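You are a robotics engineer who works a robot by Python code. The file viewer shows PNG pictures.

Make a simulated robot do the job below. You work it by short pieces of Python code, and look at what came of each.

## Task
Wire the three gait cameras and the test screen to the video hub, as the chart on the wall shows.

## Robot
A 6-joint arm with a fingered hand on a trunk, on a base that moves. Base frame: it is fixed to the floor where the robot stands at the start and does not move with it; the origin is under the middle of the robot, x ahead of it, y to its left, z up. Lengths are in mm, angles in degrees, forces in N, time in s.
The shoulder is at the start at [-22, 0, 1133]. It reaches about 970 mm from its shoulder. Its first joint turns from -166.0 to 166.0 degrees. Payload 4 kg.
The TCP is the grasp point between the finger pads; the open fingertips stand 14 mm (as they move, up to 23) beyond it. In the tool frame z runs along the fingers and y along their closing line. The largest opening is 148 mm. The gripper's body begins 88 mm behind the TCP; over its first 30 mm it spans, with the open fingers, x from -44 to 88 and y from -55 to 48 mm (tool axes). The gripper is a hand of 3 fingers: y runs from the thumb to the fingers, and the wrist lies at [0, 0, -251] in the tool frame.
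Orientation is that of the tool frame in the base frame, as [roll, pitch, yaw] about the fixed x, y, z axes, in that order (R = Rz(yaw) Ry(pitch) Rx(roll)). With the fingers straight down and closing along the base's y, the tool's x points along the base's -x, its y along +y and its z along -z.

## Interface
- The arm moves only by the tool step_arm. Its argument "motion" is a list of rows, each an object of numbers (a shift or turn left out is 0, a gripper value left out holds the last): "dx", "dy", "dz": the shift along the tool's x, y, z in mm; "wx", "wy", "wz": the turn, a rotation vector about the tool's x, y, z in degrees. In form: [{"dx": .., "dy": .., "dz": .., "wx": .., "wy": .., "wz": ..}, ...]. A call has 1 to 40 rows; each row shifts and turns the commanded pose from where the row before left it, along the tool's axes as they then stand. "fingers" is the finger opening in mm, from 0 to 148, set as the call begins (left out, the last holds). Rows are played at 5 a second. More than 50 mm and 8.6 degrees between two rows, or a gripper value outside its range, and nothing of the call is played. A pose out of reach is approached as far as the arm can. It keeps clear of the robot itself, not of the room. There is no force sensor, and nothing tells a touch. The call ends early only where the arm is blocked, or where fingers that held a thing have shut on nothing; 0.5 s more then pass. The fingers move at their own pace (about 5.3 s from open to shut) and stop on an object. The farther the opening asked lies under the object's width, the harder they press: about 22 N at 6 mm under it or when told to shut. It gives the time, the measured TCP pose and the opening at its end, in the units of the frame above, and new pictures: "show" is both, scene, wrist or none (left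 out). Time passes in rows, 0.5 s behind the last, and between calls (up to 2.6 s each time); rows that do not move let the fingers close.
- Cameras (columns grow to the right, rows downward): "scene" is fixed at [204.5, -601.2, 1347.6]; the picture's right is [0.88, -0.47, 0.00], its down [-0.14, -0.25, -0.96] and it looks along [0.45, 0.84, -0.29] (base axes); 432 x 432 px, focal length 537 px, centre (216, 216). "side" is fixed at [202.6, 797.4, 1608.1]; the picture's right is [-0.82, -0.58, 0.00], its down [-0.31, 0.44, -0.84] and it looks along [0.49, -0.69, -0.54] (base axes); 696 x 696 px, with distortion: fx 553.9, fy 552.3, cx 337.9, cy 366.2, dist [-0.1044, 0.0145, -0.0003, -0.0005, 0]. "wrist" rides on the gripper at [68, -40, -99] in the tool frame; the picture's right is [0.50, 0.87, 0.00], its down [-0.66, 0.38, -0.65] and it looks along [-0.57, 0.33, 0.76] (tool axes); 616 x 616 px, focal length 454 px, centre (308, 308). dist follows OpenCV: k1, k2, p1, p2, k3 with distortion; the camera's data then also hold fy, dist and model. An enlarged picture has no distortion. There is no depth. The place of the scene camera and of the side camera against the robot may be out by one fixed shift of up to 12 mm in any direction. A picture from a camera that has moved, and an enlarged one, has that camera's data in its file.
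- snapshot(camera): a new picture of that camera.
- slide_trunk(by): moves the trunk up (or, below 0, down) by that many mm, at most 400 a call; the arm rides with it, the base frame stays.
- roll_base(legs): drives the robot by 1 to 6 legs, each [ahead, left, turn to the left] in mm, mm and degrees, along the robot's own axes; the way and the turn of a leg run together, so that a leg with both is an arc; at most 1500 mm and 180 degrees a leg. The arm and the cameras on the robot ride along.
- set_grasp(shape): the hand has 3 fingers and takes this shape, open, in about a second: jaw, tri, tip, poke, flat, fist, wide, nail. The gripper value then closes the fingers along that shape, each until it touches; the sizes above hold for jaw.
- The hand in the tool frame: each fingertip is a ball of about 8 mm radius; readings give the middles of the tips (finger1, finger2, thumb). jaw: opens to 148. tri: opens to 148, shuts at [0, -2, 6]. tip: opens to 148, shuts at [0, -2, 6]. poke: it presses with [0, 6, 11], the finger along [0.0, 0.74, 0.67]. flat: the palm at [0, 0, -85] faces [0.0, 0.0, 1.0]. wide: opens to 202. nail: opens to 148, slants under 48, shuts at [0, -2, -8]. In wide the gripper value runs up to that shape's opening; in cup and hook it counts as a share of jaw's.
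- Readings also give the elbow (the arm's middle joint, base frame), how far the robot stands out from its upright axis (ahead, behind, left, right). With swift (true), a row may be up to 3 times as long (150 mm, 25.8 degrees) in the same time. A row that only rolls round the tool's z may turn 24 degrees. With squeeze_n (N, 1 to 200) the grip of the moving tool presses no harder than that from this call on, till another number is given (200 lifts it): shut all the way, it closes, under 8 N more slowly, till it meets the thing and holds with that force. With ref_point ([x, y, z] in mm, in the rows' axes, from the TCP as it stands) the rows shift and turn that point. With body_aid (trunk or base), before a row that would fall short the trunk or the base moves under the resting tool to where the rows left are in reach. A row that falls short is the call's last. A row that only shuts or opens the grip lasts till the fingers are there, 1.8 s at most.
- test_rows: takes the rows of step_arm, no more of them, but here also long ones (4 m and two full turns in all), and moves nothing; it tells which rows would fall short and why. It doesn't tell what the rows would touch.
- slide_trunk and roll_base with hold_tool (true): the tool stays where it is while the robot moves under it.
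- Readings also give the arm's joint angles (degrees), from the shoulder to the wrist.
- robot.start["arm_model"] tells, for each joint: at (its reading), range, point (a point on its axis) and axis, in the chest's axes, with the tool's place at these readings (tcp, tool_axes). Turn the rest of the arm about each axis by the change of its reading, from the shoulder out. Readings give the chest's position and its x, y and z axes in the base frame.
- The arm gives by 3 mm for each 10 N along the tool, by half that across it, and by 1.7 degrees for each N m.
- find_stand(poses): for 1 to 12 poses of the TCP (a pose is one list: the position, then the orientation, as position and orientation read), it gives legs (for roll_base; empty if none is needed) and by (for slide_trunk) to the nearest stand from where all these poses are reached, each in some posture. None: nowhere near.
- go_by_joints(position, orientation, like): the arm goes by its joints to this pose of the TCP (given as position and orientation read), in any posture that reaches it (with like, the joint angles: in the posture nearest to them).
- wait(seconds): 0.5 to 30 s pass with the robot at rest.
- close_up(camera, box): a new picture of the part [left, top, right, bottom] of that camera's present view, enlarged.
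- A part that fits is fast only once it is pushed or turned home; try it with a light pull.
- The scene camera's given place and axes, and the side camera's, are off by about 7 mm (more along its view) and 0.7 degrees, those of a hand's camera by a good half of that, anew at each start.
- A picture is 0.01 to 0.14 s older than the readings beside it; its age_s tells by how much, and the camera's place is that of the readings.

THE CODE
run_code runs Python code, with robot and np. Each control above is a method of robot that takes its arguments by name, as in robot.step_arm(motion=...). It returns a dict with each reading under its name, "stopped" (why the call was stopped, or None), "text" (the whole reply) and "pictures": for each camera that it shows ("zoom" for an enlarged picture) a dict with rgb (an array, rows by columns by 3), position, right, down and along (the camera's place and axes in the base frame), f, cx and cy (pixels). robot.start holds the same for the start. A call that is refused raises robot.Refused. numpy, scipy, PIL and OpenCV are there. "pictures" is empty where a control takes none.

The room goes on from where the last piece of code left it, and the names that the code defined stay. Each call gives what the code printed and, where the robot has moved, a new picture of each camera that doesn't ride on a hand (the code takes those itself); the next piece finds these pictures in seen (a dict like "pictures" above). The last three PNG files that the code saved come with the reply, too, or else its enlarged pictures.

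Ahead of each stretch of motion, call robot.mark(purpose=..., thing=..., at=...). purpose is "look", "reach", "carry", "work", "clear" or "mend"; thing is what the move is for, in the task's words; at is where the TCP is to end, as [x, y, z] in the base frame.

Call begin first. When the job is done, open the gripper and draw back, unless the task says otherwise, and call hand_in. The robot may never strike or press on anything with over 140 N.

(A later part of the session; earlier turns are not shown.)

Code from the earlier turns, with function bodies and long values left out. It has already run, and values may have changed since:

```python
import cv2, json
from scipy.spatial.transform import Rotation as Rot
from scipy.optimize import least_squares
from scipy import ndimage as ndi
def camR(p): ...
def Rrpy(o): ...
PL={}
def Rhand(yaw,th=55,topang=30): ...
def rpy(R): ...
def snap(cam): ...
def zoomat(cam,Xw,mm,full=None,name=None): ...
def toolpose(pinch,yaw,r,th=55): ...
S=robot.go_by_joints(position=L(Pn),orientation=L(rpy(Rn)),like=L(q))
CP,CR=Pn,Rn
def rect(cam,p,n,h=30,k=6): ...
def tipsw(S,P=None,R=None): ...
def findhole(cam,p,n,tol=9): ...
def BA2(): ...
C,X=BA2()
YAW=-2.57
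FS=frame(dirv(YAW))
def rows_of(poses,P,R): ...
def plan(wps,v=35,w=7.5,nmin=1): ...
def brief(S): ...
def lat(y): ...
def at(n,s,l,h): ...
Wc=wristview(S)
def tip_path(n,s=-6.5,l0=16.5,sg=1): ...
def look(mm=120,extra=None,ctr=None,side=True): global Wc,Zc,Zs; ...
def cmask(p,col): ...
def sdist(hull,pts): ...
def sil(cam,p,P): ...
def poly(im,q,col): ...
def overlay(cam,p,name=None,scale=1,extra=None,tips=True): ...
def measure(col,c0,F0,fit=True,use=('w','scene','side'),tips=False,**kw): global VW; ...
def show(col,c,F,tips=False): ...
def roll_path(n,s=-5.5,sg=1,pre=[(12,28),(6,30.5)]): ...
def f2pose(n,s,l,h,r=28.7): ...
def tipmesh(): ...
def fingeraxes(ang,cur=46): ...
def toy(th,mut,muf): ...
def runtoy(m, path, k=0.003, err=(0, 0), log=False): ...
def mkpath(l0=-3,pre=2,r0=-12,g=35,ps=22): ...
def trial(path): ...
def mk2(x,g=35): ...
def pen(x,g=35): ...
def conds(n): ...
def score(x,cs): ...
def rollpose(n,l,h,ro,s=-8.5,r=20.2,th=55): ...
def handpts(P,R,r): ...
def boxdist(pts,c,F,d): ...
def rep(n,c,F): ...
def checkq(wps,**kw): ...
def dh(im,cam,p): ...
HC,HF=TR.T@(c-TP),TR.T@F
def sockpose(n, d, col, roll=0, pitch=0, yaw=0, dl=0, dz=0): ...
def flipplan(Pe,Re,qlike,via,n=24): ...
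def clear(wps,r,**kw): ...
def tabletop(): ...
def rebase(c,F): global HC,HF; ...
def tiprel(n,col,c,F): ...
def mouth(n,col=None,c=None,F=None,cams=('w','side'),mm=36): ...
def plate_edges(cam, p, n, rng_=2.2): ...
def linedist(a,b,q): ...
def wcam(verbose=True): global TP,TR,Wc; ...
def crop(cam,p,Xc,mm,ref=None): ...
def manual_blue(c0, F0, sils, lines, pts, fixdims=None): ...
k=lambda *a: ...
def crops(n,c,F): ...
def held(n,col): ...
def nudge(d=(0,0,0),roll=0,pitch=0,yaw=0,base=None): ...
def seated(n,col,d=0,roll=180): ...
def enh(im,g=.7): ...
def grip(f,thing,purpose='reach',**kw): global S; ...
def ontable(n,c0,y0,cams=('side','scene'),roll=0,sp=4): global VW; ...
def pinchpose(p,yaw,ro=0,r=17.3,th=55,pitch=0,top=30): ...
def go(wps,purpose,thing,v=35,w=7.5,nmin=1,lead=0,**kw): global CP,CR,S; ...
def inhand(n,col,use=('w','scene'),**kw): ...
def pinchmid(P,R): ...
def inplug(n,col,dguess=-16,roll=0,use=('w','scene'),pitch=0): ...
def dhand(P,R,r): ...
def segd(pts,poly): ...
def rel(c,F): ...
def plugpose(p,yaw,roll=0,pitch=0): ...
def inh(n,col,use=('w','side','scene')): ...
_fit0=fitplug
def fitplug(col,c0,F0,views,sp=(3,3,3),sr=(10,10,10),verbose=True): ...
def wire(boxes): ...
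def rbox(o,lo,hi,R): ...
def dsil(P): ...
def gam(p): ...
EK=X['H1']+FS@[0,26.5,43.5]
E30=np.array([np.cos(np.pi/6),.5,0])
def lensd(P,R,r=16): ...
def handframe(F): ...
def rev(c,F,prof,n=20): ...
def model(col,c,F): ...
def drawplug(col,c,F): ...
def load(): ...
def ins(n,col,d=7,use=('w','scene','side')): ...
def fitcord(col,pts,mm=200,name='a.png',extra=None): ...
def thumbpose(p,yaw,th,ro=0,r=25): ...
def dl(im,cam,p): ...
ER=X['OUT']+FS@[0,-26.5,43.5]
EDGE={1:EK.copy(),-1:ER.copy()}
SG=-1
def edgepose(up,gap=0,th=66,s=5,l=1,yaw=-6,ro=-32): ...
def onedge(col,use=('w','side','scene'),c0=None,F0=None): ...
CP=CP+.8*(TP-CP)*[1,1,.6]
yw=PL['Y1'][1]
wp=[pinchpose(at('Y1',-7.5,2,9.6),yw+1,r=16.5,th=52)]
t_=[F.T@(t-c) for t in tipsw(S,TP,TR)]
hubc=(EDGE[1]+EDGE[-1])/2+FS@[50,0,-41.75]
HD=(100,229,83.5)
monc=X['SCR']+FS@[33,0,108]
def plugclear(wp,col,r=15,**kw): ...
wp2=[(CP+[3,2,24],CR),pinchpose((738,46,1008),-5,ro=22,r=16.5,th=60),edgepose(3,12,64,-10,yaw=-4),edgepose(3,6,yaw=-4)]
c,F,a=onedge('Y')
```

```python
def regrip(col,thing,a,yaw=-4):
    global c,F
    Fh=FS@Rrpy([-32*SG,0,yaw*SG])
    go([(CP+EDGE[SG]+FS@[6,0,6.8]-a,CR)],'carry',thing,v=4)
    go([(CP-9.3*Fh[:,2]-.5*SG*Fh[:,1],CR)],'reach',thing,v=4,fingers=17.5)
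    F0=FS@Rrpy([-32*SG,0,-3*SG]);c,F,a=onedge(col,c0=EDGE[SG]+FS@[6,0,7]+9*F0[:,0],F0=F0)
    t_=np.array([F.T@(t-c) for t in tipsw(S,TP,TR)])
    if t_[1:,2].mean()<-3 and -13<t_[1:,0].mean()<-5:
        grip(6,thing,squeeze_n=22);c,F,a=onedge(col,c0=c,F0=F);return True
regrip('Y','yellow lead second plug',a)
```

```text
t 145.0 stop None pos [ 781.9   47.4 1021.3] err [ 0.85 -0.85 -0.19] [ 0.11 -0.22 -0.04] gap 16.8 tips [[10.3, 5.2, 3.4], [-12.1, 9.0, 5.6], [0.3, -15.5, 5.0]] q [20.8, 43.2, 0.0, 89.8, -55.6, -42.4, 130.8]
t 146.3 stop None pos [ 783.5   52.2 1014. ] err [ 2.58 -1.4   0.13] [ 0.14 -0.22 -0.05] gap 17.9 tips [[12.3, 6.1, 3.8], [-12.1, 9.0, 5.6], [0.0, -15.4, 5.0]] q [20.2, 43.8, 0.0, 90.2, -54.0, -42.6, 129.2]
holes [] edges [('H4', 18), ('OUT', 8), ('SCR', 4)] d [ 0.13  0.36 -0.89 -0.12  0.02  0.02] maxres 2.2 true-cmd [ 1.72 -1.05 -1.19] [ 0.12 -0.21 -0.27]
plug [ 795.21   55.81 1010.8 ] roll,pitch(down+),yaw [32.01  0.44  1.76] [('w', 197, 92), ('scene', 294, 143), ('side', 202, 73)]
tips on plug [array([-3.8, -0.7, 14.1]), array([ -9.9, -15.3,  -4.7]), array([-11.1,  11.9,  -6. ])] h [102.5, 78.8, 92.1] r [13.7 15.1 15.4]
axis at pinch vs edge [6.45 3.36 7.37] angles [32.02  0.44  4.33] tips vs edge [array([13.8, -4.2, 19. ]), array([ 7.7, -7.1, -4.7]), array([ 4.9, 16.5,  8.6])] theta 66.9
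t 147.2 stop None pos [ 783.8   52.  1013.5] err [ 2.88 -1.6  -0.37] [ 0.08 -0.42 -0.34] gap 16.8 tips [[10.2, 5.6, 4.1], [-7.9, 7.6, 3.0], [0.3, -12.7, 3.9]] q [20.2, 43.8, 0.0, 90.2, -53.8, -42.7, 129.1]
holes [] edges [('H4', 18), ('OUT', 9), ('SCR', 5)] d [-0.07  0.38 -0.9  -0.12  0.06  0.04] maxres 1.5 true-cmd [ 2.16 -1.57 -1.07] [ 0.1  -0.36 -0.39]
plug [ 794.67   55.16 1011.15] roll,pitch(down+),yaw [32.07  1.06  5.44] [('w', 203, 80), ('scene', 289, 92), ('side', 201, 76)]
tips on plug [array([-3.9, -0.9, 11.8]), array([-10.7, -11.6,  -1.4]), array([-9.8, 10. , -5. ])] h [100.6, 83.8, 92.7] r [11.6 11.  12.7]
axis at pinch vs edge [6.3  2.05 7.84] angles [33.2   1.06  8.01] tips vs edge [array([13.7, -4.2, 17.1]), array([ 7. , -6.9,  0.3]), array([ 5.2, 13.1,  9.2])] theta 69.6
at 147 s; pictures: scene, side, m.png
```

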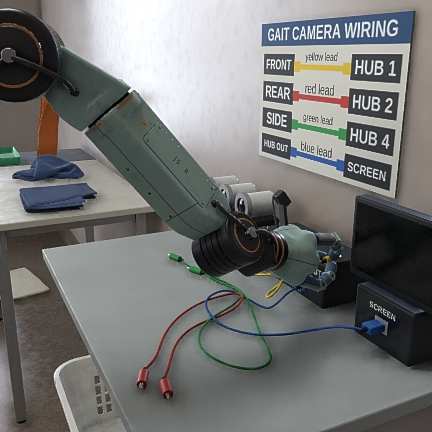

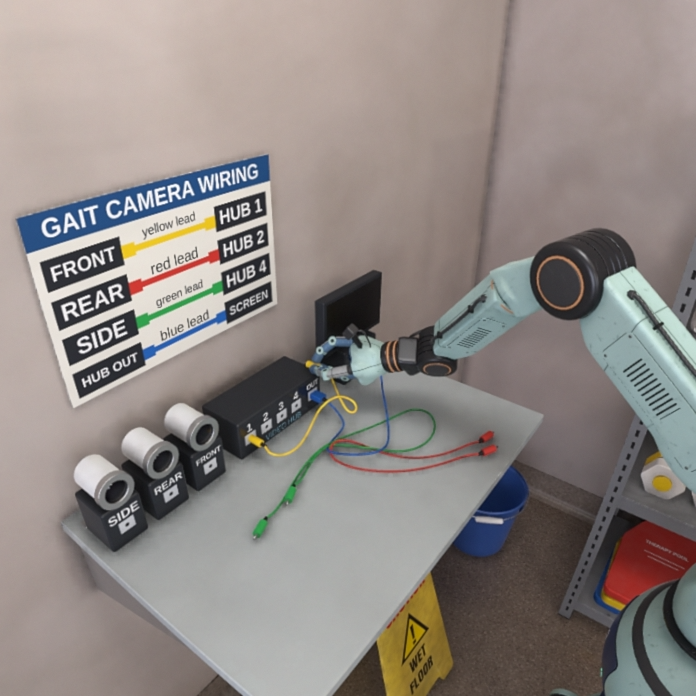

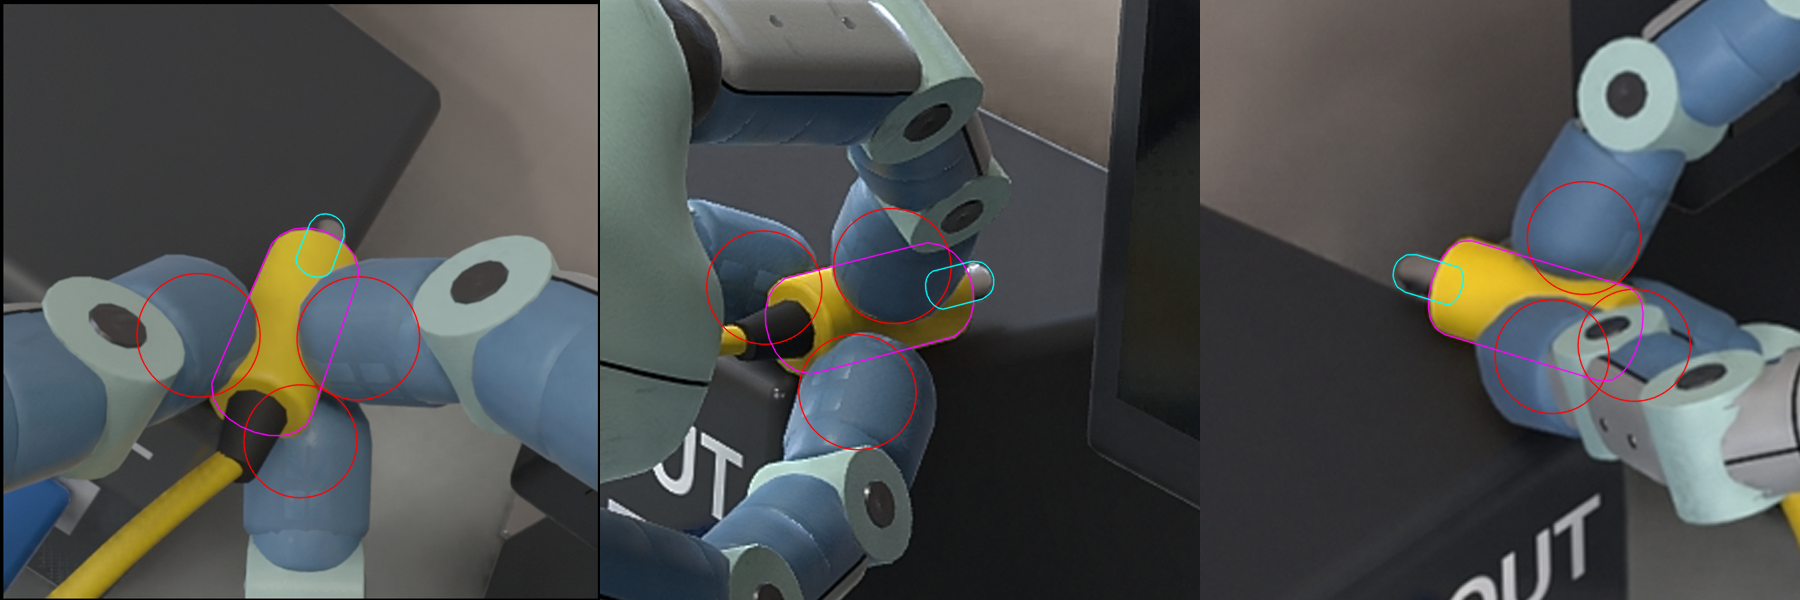

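```python
rebase(c,handframe(F));UH=(FS@Rrpy([32,0,4]))[:,2]
wp=[(CP+6*UH+FS@[-5,0,0],CR),plugpose(EDGE[-1]+FS@[-30,15,16],YAW+4,22),plugpose(X['H3']+FS@[-48,0,52],YAW,5),plugpose(X['FRONT']+FS@[-40,-20,28],YAW,0),sockpose('FRONT',-5,'Y')]
checkq(wp,v=25);assert plugclear(wp,'Y',v=25)
go(wp,'carry','yellow lead second plug',v=25)
c,F=inh('FRONT','Y')
```

```text
n 17 q end [-21.  46.  97.  38. -45.  37.] min [-21.  33.  91. -55. -45.  37.] max [ 20.  46. 113.  38. -41. 130.] min|J6| 41.0
plug-hub [4.2, 7.0, 9.6, 14.7, 18.6, 21.9, 24.1, 25.3, 25.7, 25.5, 24.6, 23.1, 28.2, 42.5, 55.3, 61.7, 63.8] 
finger-hub [7.2, 12.8, 36.9, 45.5, 51.1, 53.9, 55.4, 55.8, 55.4, 54.4, 52.8, 50.5, 54.0, 62.1, 67.7, 69.9, 70.7] lens 39.0 monitor 24.9
t 150.9 stop None pos [749.8 353.2 959.2] err [ 0.42 -1.49 -2.92] [-0.14 -0.08 -0.02] gap 16.6 tips [[10.1, 4.3, 3.5], [-8.1, 6.4, 4.4], [-0.2, -14.0, 5.0]] q [-21.0, 45.9, 0.0, 97.8, 38.0, -45.2, 37.5]
holes ['FRONT', 'H2'] edges [('FRONT', 21), ('H1', 23), ('H2', 12), ('H3', 18), ('H4', 9)] d [ 0.29 -0.1   0.96 -0.05  0.12  0.04] maxres 1.6 true-cmd [ 0.76 -0.57 -2.86] [-0.19 -0.1  -0.06]
plug [762.04 354.26 955.74] roll,pitch(down+),yaw [-0.   -0.64 -2.24] [('w', 202, 80), ('scene', 168, 82), ('side', 280, 104)]
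tip in socket frame [-6.22  1.42 -3.93] centre [-29.52   1.28  -4.19] angles [-0.   -0.64  0.33]
[array([-4.5,  0.5, 12.5]), array([ -9.7, -10.5,  -1.3]), array([-9.1, 11.1, -5.1])]
at 151 s; pictures: scene, side, m.png, t.png
```

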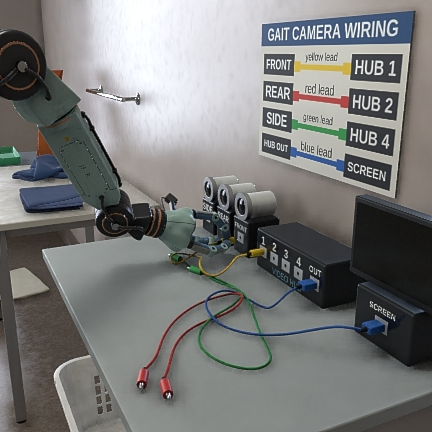

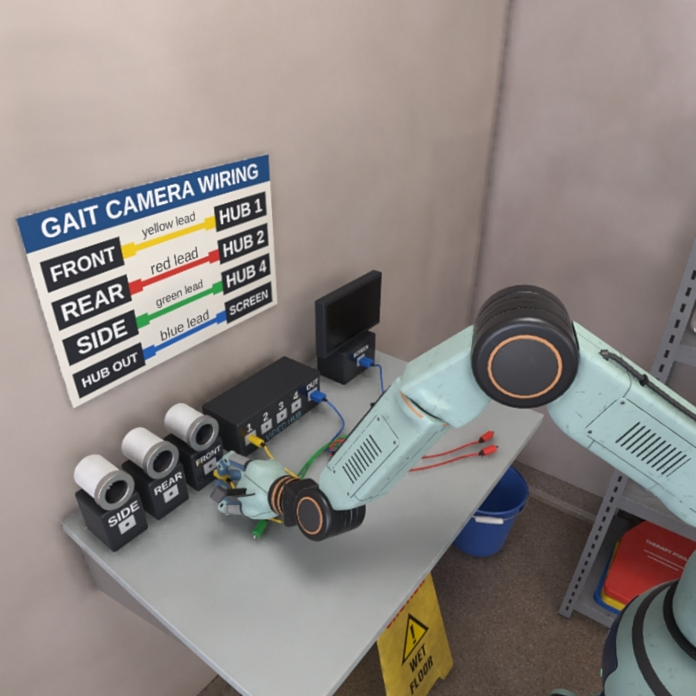

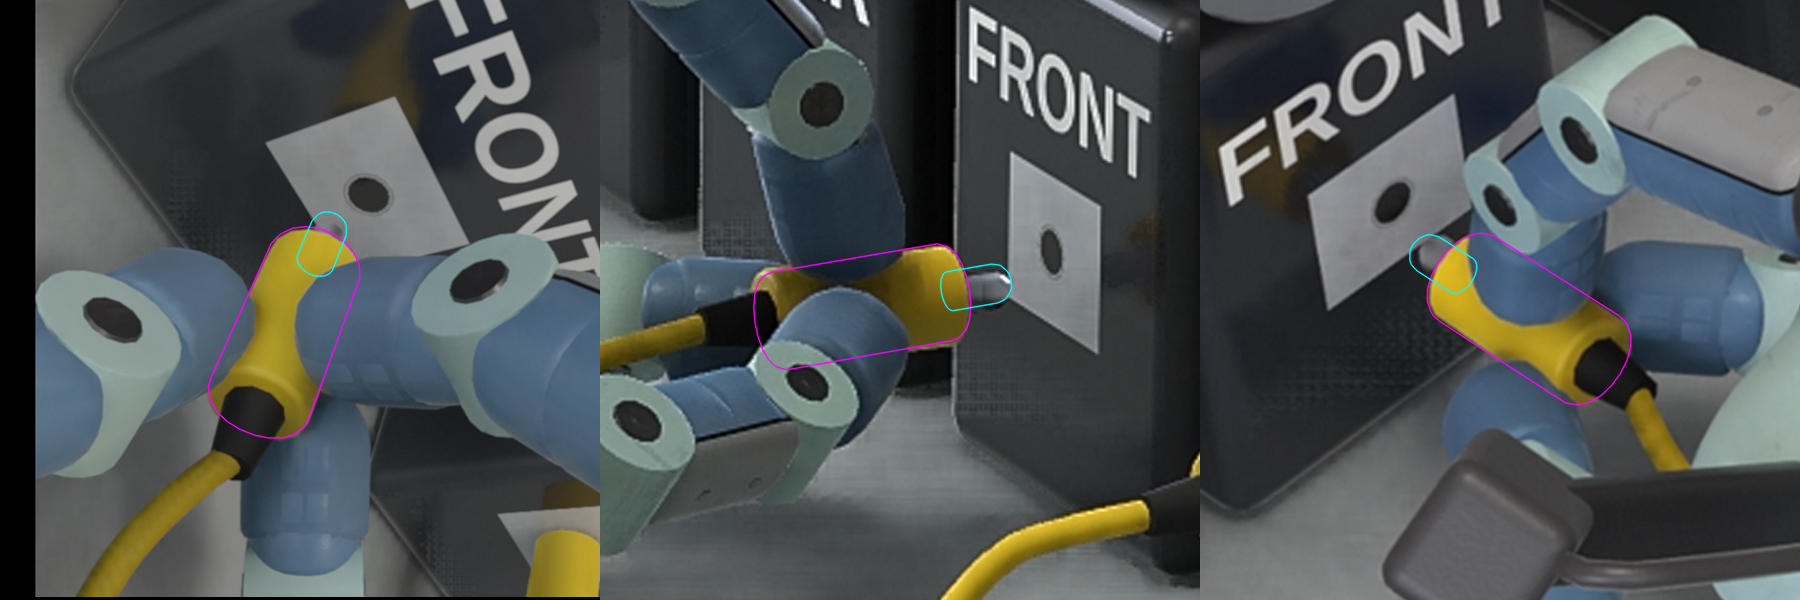

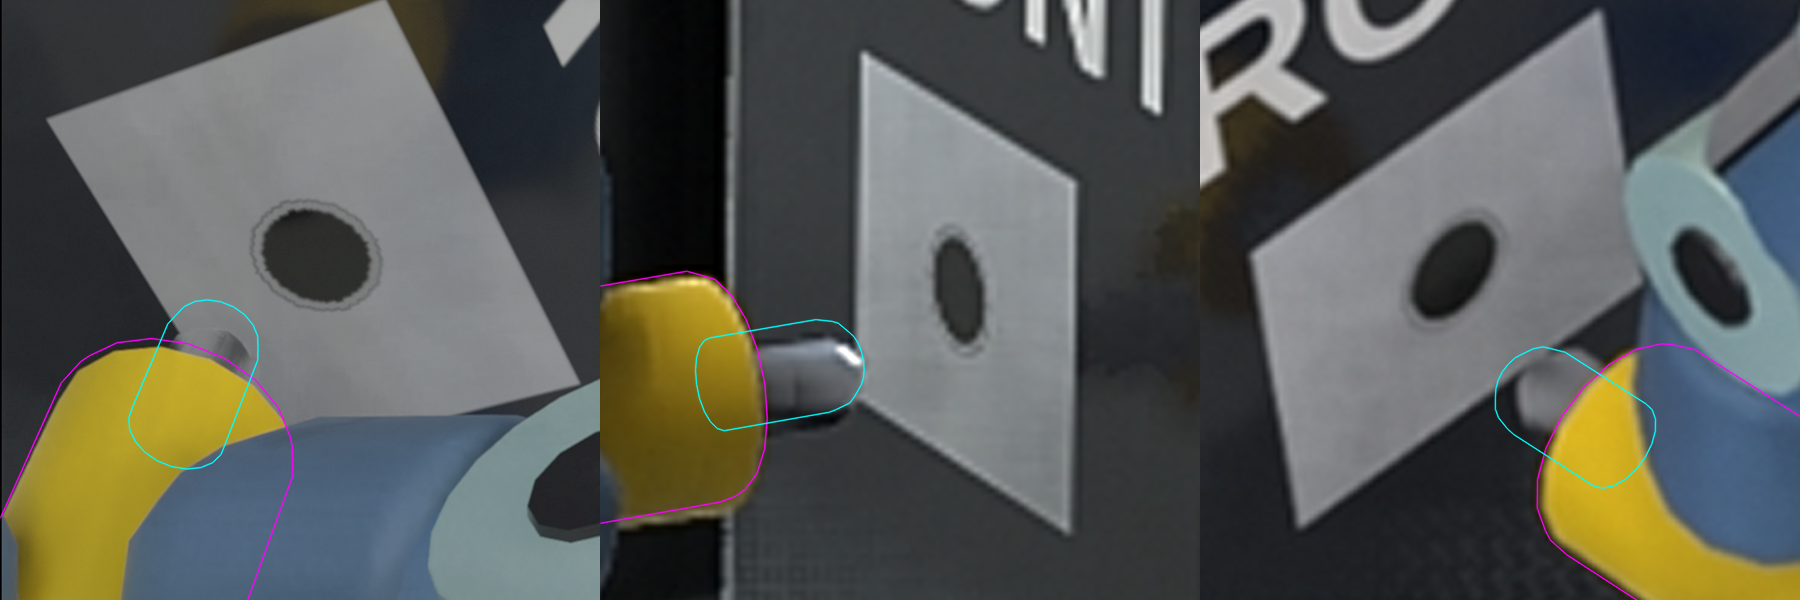

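```python
_fit1=fitplug
def fitplug(col,c0,F0,views,sp=(3,3,3),sr=(10,10,10),verbose=True):
    c,F=_fit0(col,c0,F0,views,sp,sr,False)
    if col=='B': return c,F
    raw=[]
    for cam,p in views:
        sc=p['f']/((c-p['position'])@camR(p)[:,2]);m=cv2.morphologyEx(cmask(p,col).astype(np.uint8),cv2.MORPH_OPEN,np.ones((3,3),np.uint8))
        hsv=cv2.cvtColor(cv2.GaussianBlur(np.asarray(p['rgb']).astype(np.uint8),(3,3),0),cv2.COLOR_RGB2HSV).astype(int);H,Sa,V=hsv.transpose(2,0,1)
        occ=((H>95)&(H<118)&(Sa>75)&(V>38))|((H>58)&(H<95)&(Sa>18)&(Sa<75)&(V>60))
        occ=ndi.binary_opening(occ,iterations=max(1,int(.6*sc)));do=ndi.distance_transform_edt(~occ)/sc if occ.any() else np.full(m.shape,9.)
        cts=[t[:,0] for t in cv2.findContours(m,cv2.RETR_EXTERNAL,cv2.CHAIN_APPROX_NONE)[0] if cv2.contourArea(t)>5*sc*sc]
        if not cts: continue
        ct=np.concatenate(cts)[::max(1,int(sc/3))];ct=ct[(do[ct[:,1],ct[:,0]]>1.6)&(ct.min(1)>1)&(ct.max(1)<len(m)-2)]
        if len(ct)>8: raw.append((cam,p,ct+.5,sc))
    c1,F1=c,F
    def un(x): return c1+x[:3],F1@Rot.from_rotvec(np.radians([0,x[3],x[4]])).as_matrix()
    x=np.zeros(5+len(raw))
    for lim in(1.6,1.,.6):
        c,F=un(x);data=[]
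        for cam,p,ct,sc in raw:
            d=sdist(sil(cam,p,model(col,c,F)),ct)/sc;dr=sdist(sil(cam,p,rev(c,F,[(-14,4.6),(-25,3)])),ct)/sc
            data.append((cam,p,ct[(np.abs(d)<lim)&(dr>1)],sc))
        def res(x):
            c,F=un(x);P=model(col,c,F);r=[(c-c0)/sp*.25,np.degrees(np.cross(F0[:,0],F[:,0])@F0[:,1:])/np.array(sr[1:])*.25,x[5:]/.1*.5]
            for i,(cam,p,pts,sc) in enumerate(data):
                if len(pts): r.append((sdist(sil(cam,p,P),pts)+.5)/sc-x[5+i])
            return np.concatenate(r)
        s=least_squares(res,x,loss='soft_l1',f_scale=.2);x=s.x
    c,F=un(x)
    if verbose: print('plug',c,'rpy',np.array(rpy(F)),[(d[0],len(d[2])) for d in data],'off',x[5:],'rms',s.fun.std().round(2))
    return c,F
c,F=inh('FRONT','Y')
for use in(('scene','side'),('w','scene'),('w','side')): tiprel('FRONT','Y',*fitplug('Y',c,F,[v for v in VW if v[0] in use],verbose=False))
```

```text
holes ['FRONT', 'H2'] edges [('FRONT', 22), ('H1', 22), ('H2', 12), ('H3', 18), ('H4', 9)] d [ 0.28 -0.12  0.99 -0.05  0.13  0.04] maxres 1.7 true-cmd [ 0.7  -0.75 -2.8 ] [-0.18 -0.1  -0.06]
plug [761.86 354.21 955.73] rpy [-0.   -0.63 -2.14] [('w', 72), ('scene', 81), ('side', 74)] off [-0.04  0.04  0.07] rms 0.17
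tip in socket frame [-6.4   1.4  -3.94] centre [-29.69   1.22  -4.2 ] angles [-0.   -0.63  0.43]
[array([-4.4,  0.4, 12.6]), array([ -9.6, -10.6,  -1.2]), array([-9. , 11. , -5.1])]
tip in socket frame [-6.29  1.49 -3.94] centre [-29.59   1.27  -4.15] angles [-0.   -0.51  0.56]
tip in socket frame [-6.49  1.33 -3.91] centre [-29.79   1.22  -4.23] angles [-0.   -0.77  0.28]
tip in socket frame [-5.58  1.38 -4.24] centre [-28.84   0.34  -5.13] angles [-0.08 -2.18  2.56]
at 151 s; pictures: m.png, t.png
```

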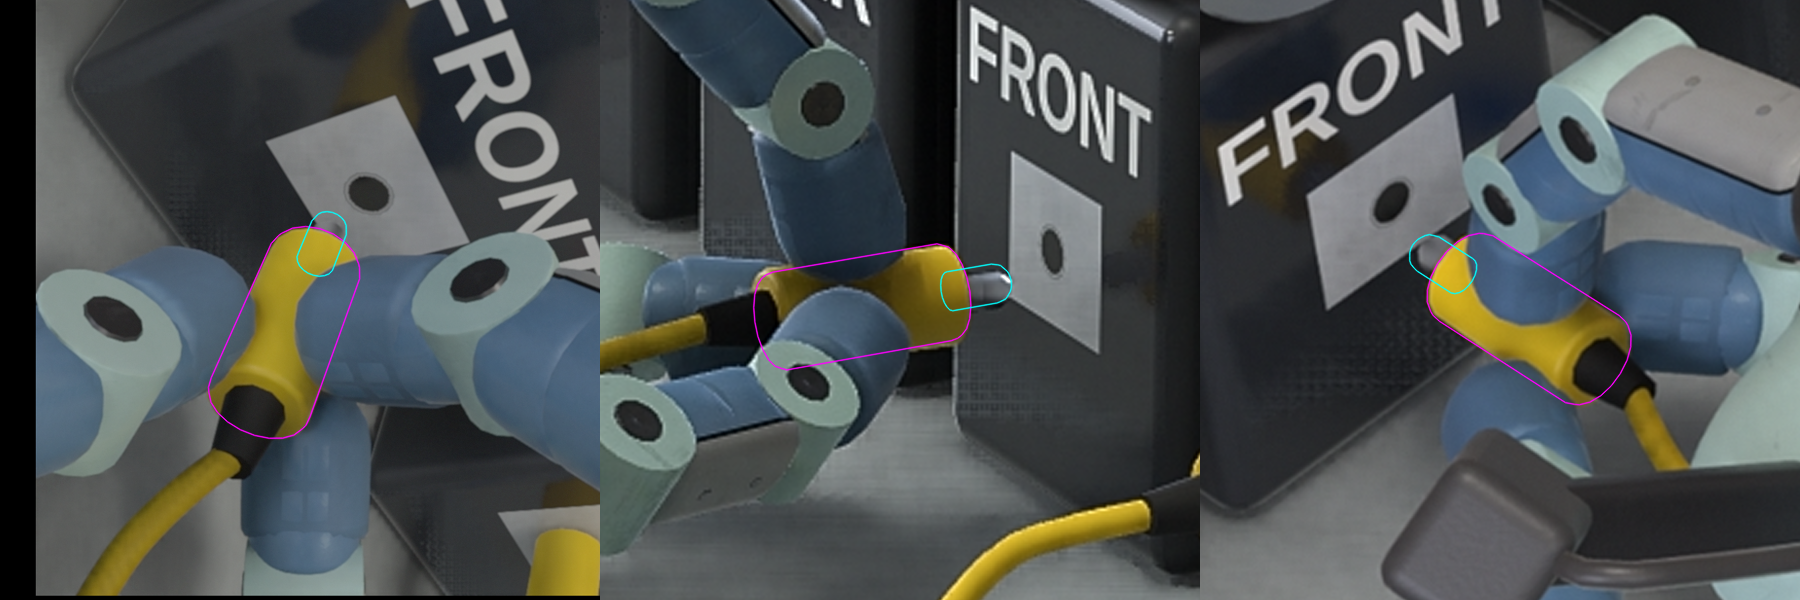

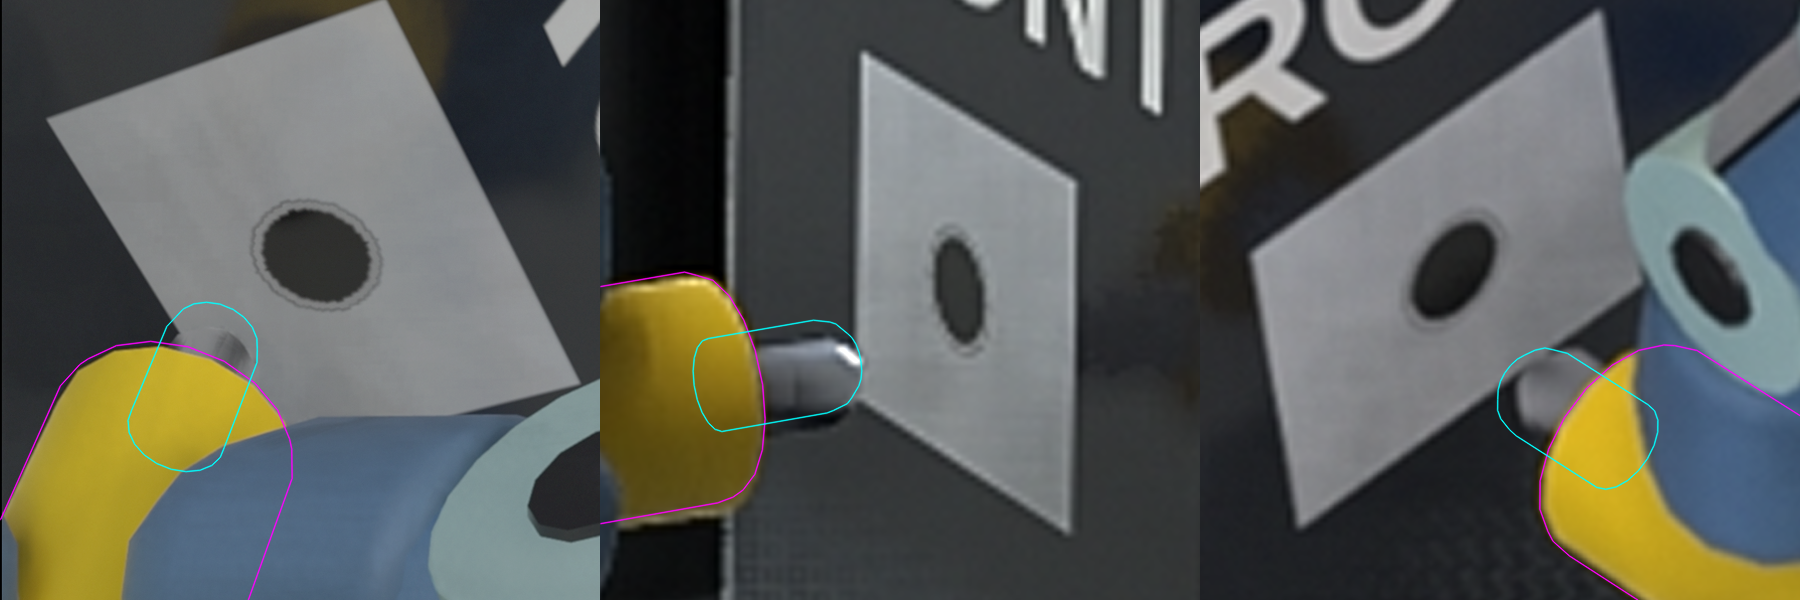

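```python
rebase(c,handframe(F));E0=TP-CP
go([sockpose('FRONT',-2,'Y',pitch=-.5,yaw=1,dl=.7,dz=.2),sockpose('FRONT',2,'Y',pitch=-.5,yaw=1,dl=.7,dz=.2)],'work','yellow lead second plug',v=3,w=3)
c,F=inh('FRONT','Y');load();mouth('FRONT',cams=('w','scene','side'),mm=26)
```

```text
t 152.6 stop None pos [757.3 353.4 966.5] err [-0.44  0.12  0.15] [ 0.06 -0.17 -0.  ] gap 16.5 tips [[8.6, 3.8, 3.2], [-9.5, 7.2, 3.6], [0.3, -15.3, 5.2]] q [-20.4, 45.7, 0.0, 96.5, 37.4, -43.4, 36.8]
holes ['H2', 'H3', 'H4'] edges [('FRONT', 17), ('H1', 22), ('H2', 25), ('H3', 28), ('H4', 20)] d [ 0.    0.25  1.12 -0.09  0.13  0.02] maxres 1.9 true-cmd [ 0.5   0.   -0.56] [ 0.02 -0.2  -0.03]
plug [770.11 353.82 961.2 ] rpy [-0.1   2.51 -4.52] [('w', 61), ('scene', 76), ('side', 64)] off [ 0.01 -0.07  0.05] rms 0.14
tip in socket frame [1.83 0.41 0.25] centre [-21.43   1.2    1.27] angles [-0.1   2.51 -1.95]
[array([-6. , -0.4, 11.9]), array([-10.1, -12.6,  -1.3]), array([-9.3, 11.7, -4.8])]
arm deflection (socket frame) [-0.23  0.75  2.24] plug moved in hand [ 0.09  0.16 -0.96]
at 153 s; pictures: scene, side, m.png, t.png
```

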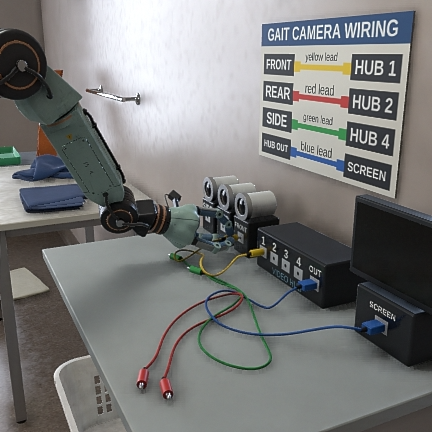

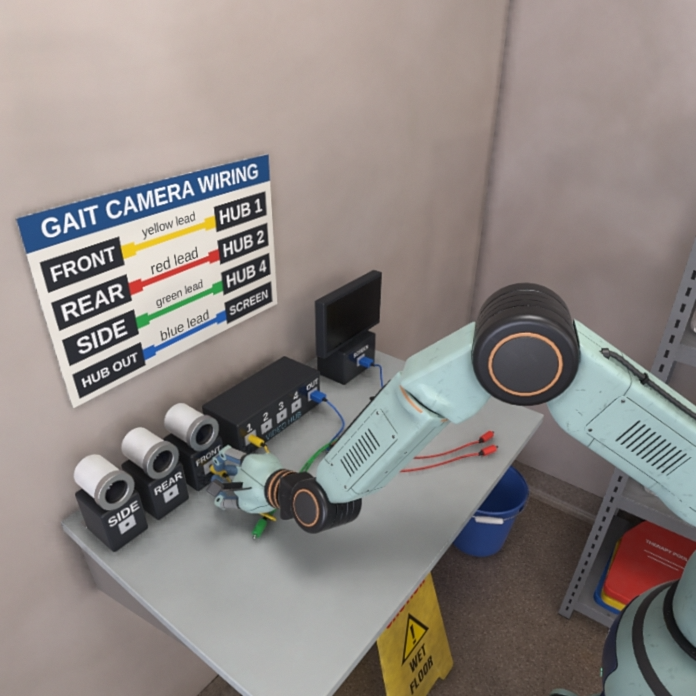

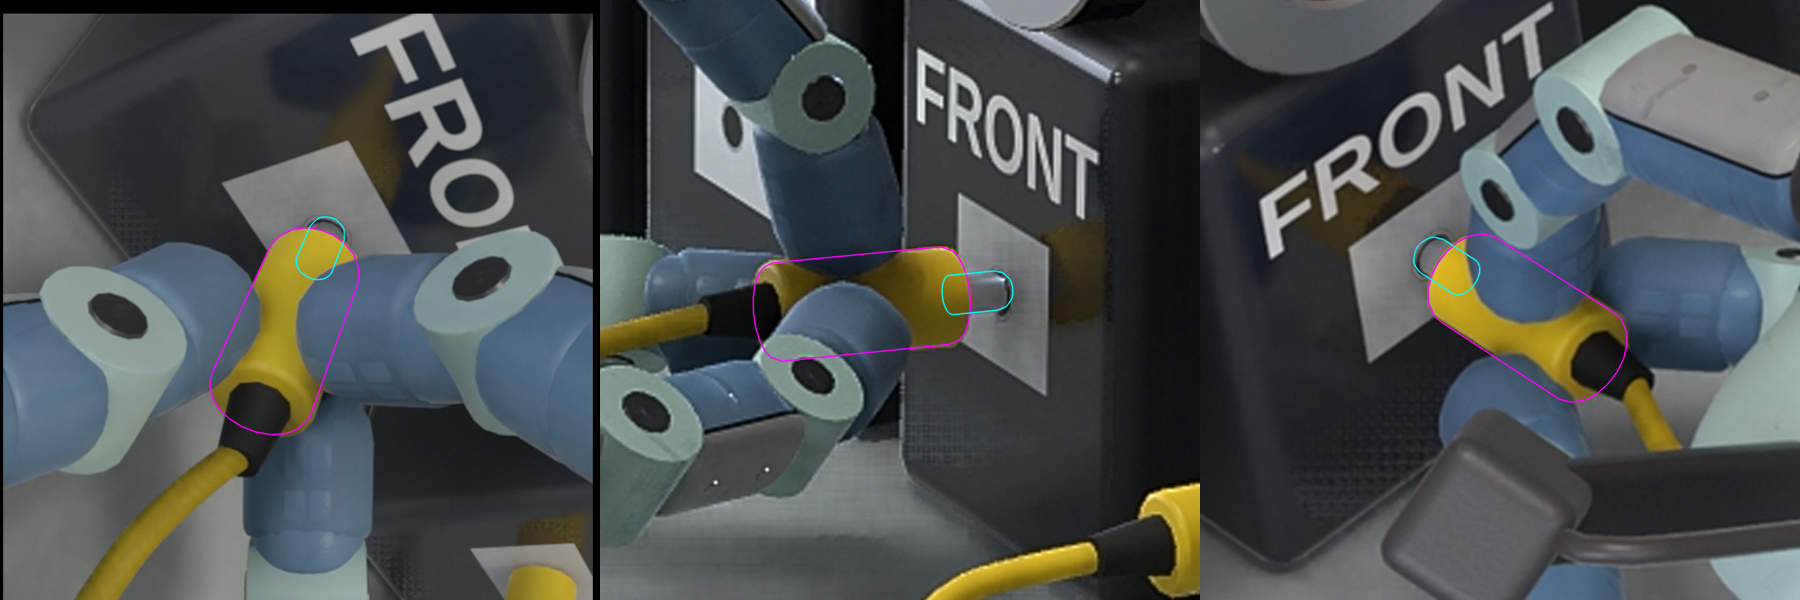

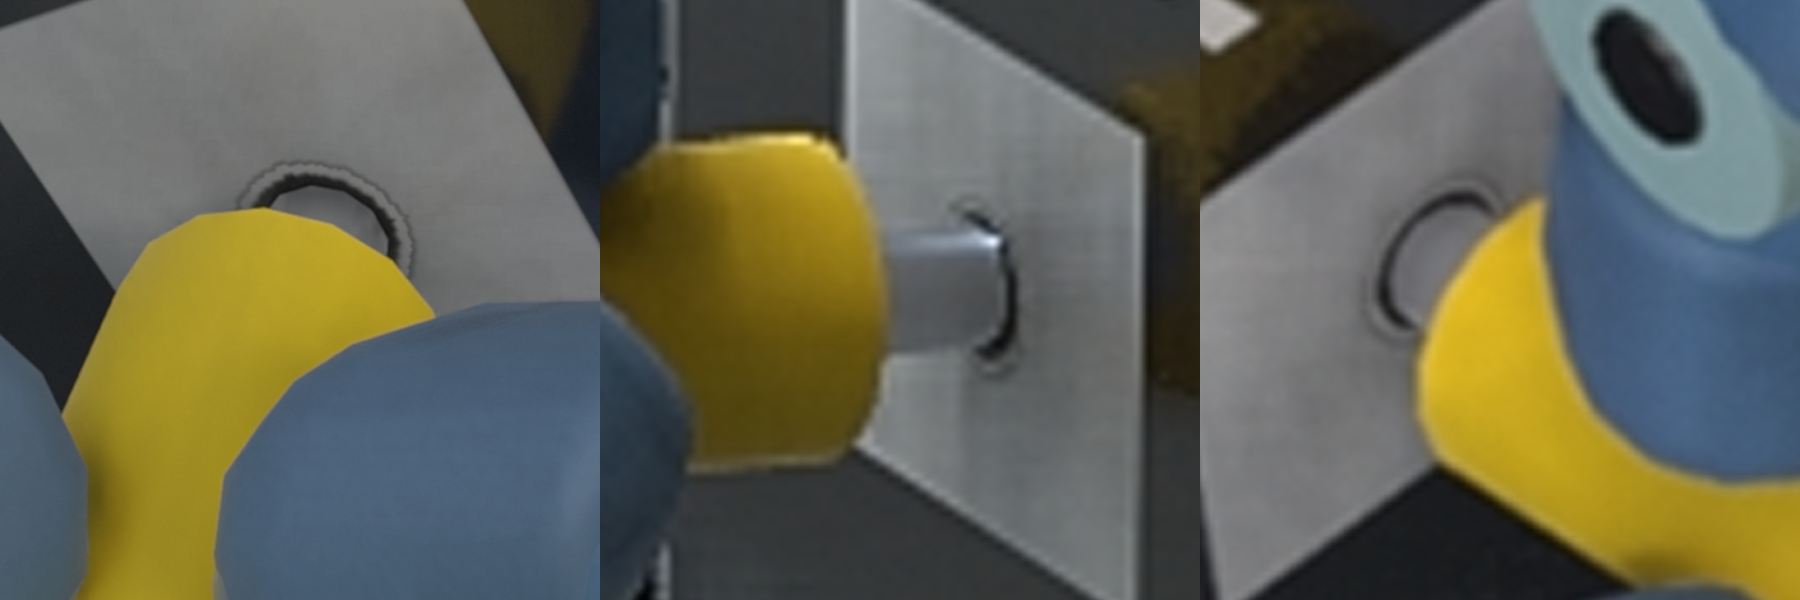

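```python
go([nudge((2,-1.4,-1.8)),nudge((13,-1.5,-2.8))],'work','yellow lead second plug',v=2.5)
c,F=ins('FRONT','Y',9);load()
```

```text
t 154.4 stop None pos [766.9 351.2 964.2] err [-3.76  0.    0.65] [ 0.04 -0.37  0.16] gap 17.1 tips [[8.9, 3.2, 3.2], [-9.5, 7.2, 3.6], [-0.2, -14.0, 4.6]] q [-19.9, 46.8, 0.0, 94.4, 37.2, -42.7, 36.5]
holes ['H2', 'H3', 'H4'] edges [('FRONT', 14), ('H1', 22), ('H2', 21), ('H3', 29), ('H4', 16)] d [ 0.22 -0.53  0.87 -0.07  0.16 -0.01] maxres 1.5 true-cmd [-3.48  0.74  1.01] [ 0.04 -0.51 -0.01]
plug [778.59 352.72 959.92] rpy [ 0.01 -0.28 -4.71] [('w', 57), ('scene', 69), ('side', 60)] off [-0.01 -0.18  0.03] rms 0.13
tip in socket frame [10.37 -0.39  0.11] centre [-12.91   0.48  -0.01] angles [ 0.01 -0.28 -2.14]
tips on plug [array([-5. ,  0.1, 12.2]), array([ -9.6, -12.8,  -0.7]), array([-9.5, 10.1, -3.9])] h [52.1, 39.2, 36.0] r [ 9.5 11.9 14. ]
arm deflection (socket frame) [-4.24  1.3   3.81] plug moved in hand [-0.38  0.38 -1.01]
at 154 s; pictures: scene, side, m.png, t.png
```

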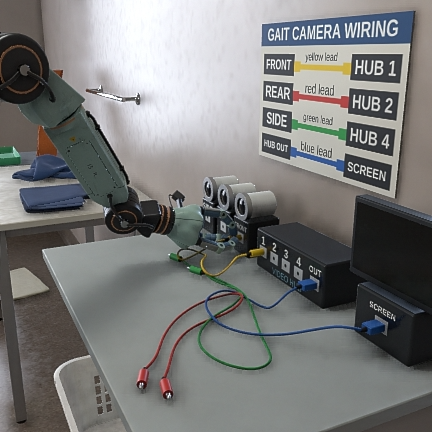

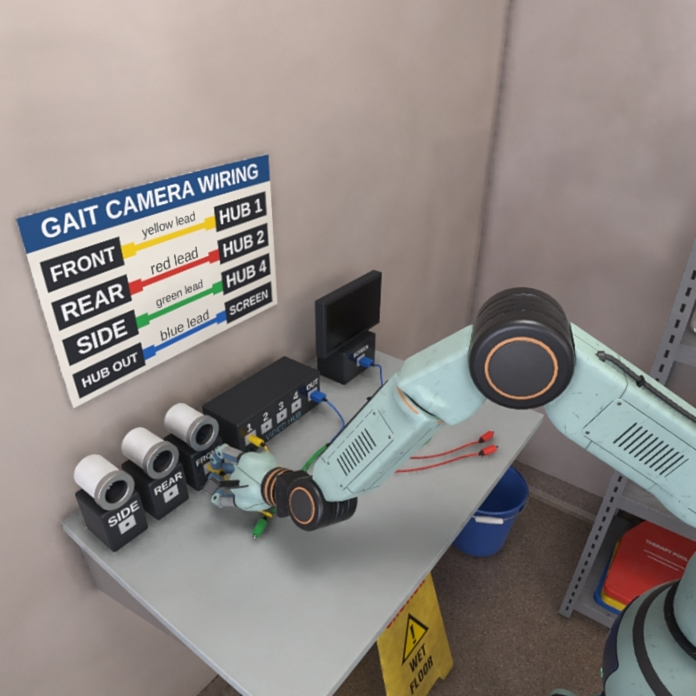

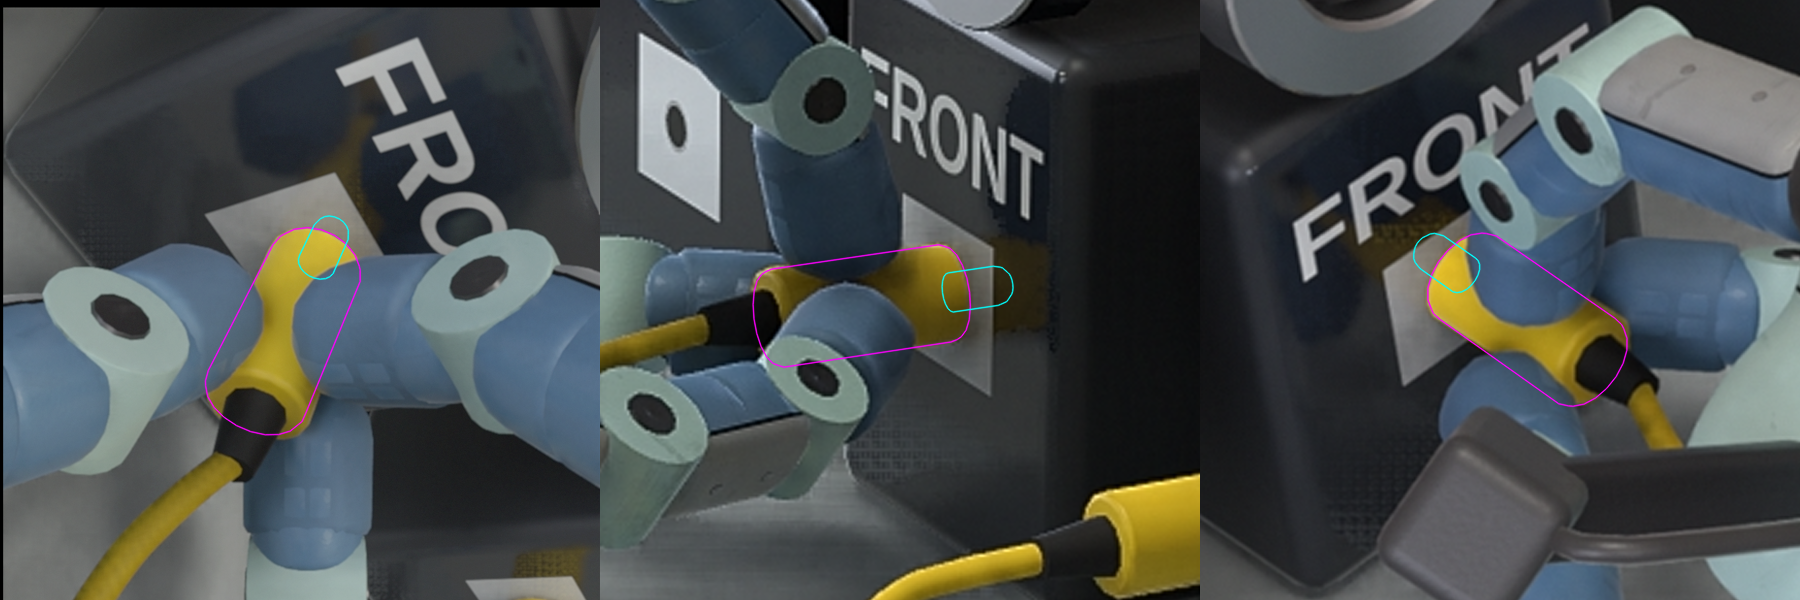

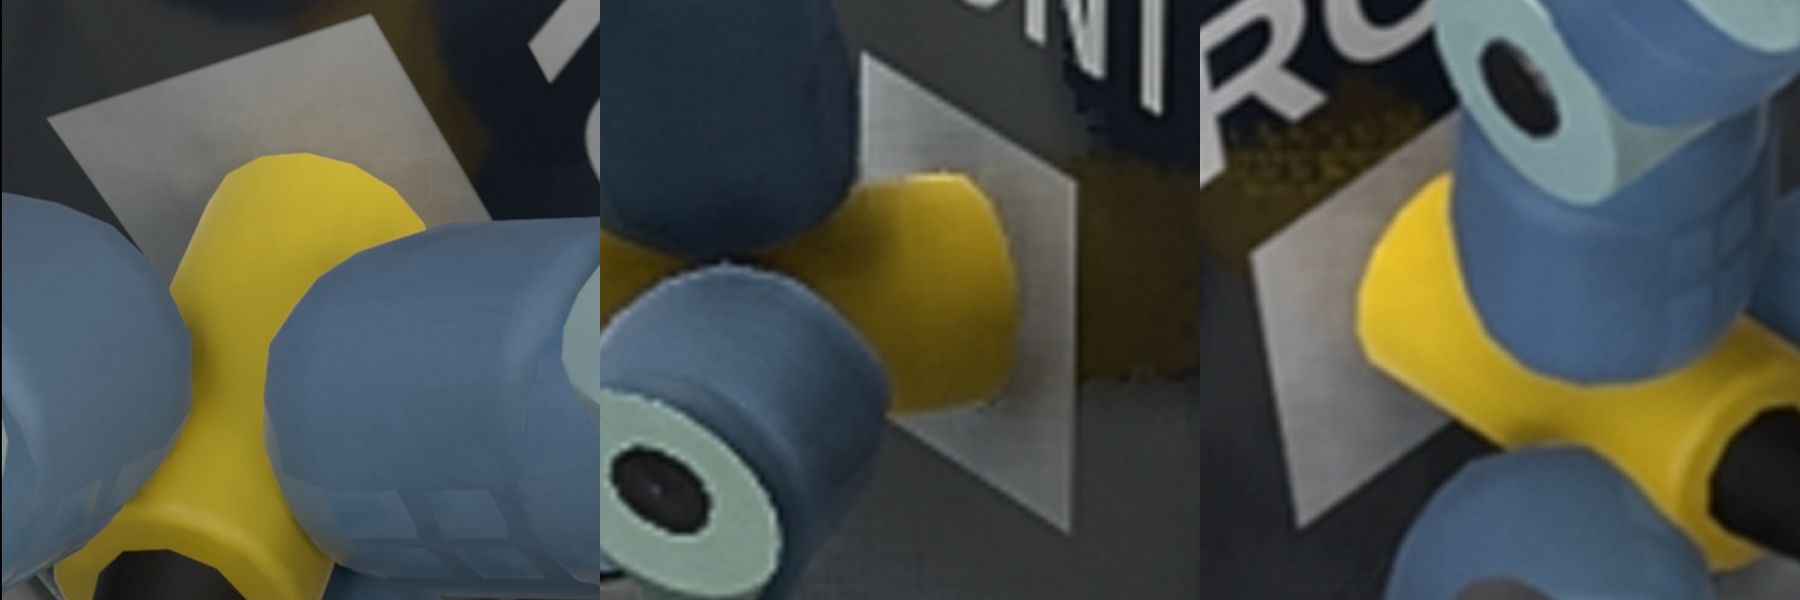

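```python
go([nudge((-6,0,1))],'work','yellow lead second plug',v=3)
c,F=ins('FRONT','Y',9.7);load()
def seat(n,col,use=('scene','side')):
    vs=[(cam,zoomat(cam,X[n]-14*FS[:,0],85)) for cam in use]
    c,F=fitplug(col,X[n]-13.6*FS[:,0],FS,vs,sp=(3,.02,.02),sr=(.3,.1,.1),verbose=False);print(n,'centre',(c-X[n])@FS)
seat('H1','Y');seat('FRONT','Y')
tabletop()
p=zoomat('scene',np.array([680,300,935.]),280);overlay('scene',p,'a.png',2.2,None,False);overlay('w',Wc,'b.png',1.6,None,False);
```

```text
t 155.2 stop None pos [765.7 350.4 964.1] err [ 1.03 -1.07 -0.45] [ 0.08 -0.48  0.08] gap 16.5 tips [[8.9, 3.2, 3.2], [-9.5, 7.2, 3.6], [-0.2, -14.0, 4.6]] q [-19.9, 46.6, 0.0, 94.9, 36.9, -43.0, 36.9]
holes ['H2', 'H3', 'H4'] edges [('FRONT', 15), ('H1', 22), ('H2', 21), ('H3', 30), ('H4', 16)] d [ 0.89 -0.17  0.25 -0.14  0.14  0.16] maxres 1.6 true-cmd [ 1.98 -0.21 -0.3 ] [ 0.01 -0.58  0.01]
plug [778.61 352.28 959.91] rpy [ 0.01 -0.37 -3.07] [('w', 61), ('scene', 77), ('side', 63)] off [-0.01 -0.18  0.06] rms 0.13
tip in socket frame [10.43 -0.16  0.12] centre [-12.87   0.04  -0.03] angles [ 0.01 -0.37 -0.5 ]
tips on plug [array([-5.5, -0. , 11.9]), array([-10.5, -12.8,  -1. ]), array([-9.7, 10.1, -4.2])] h [51.8, 38.9, 35.7] r [ 9.5 11.9 14. ]
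arm deflection (socket frame) [1.26 0.6  2.5 ] plug moved in hand [ 0.16  0.64 -0.72]
H1 centre [-14.07   0.     0.09]
FRONT centre [-12.83   0.03   0.  ]
at 155 s; pictures: scene, side, t.png, a.png, b.png
```

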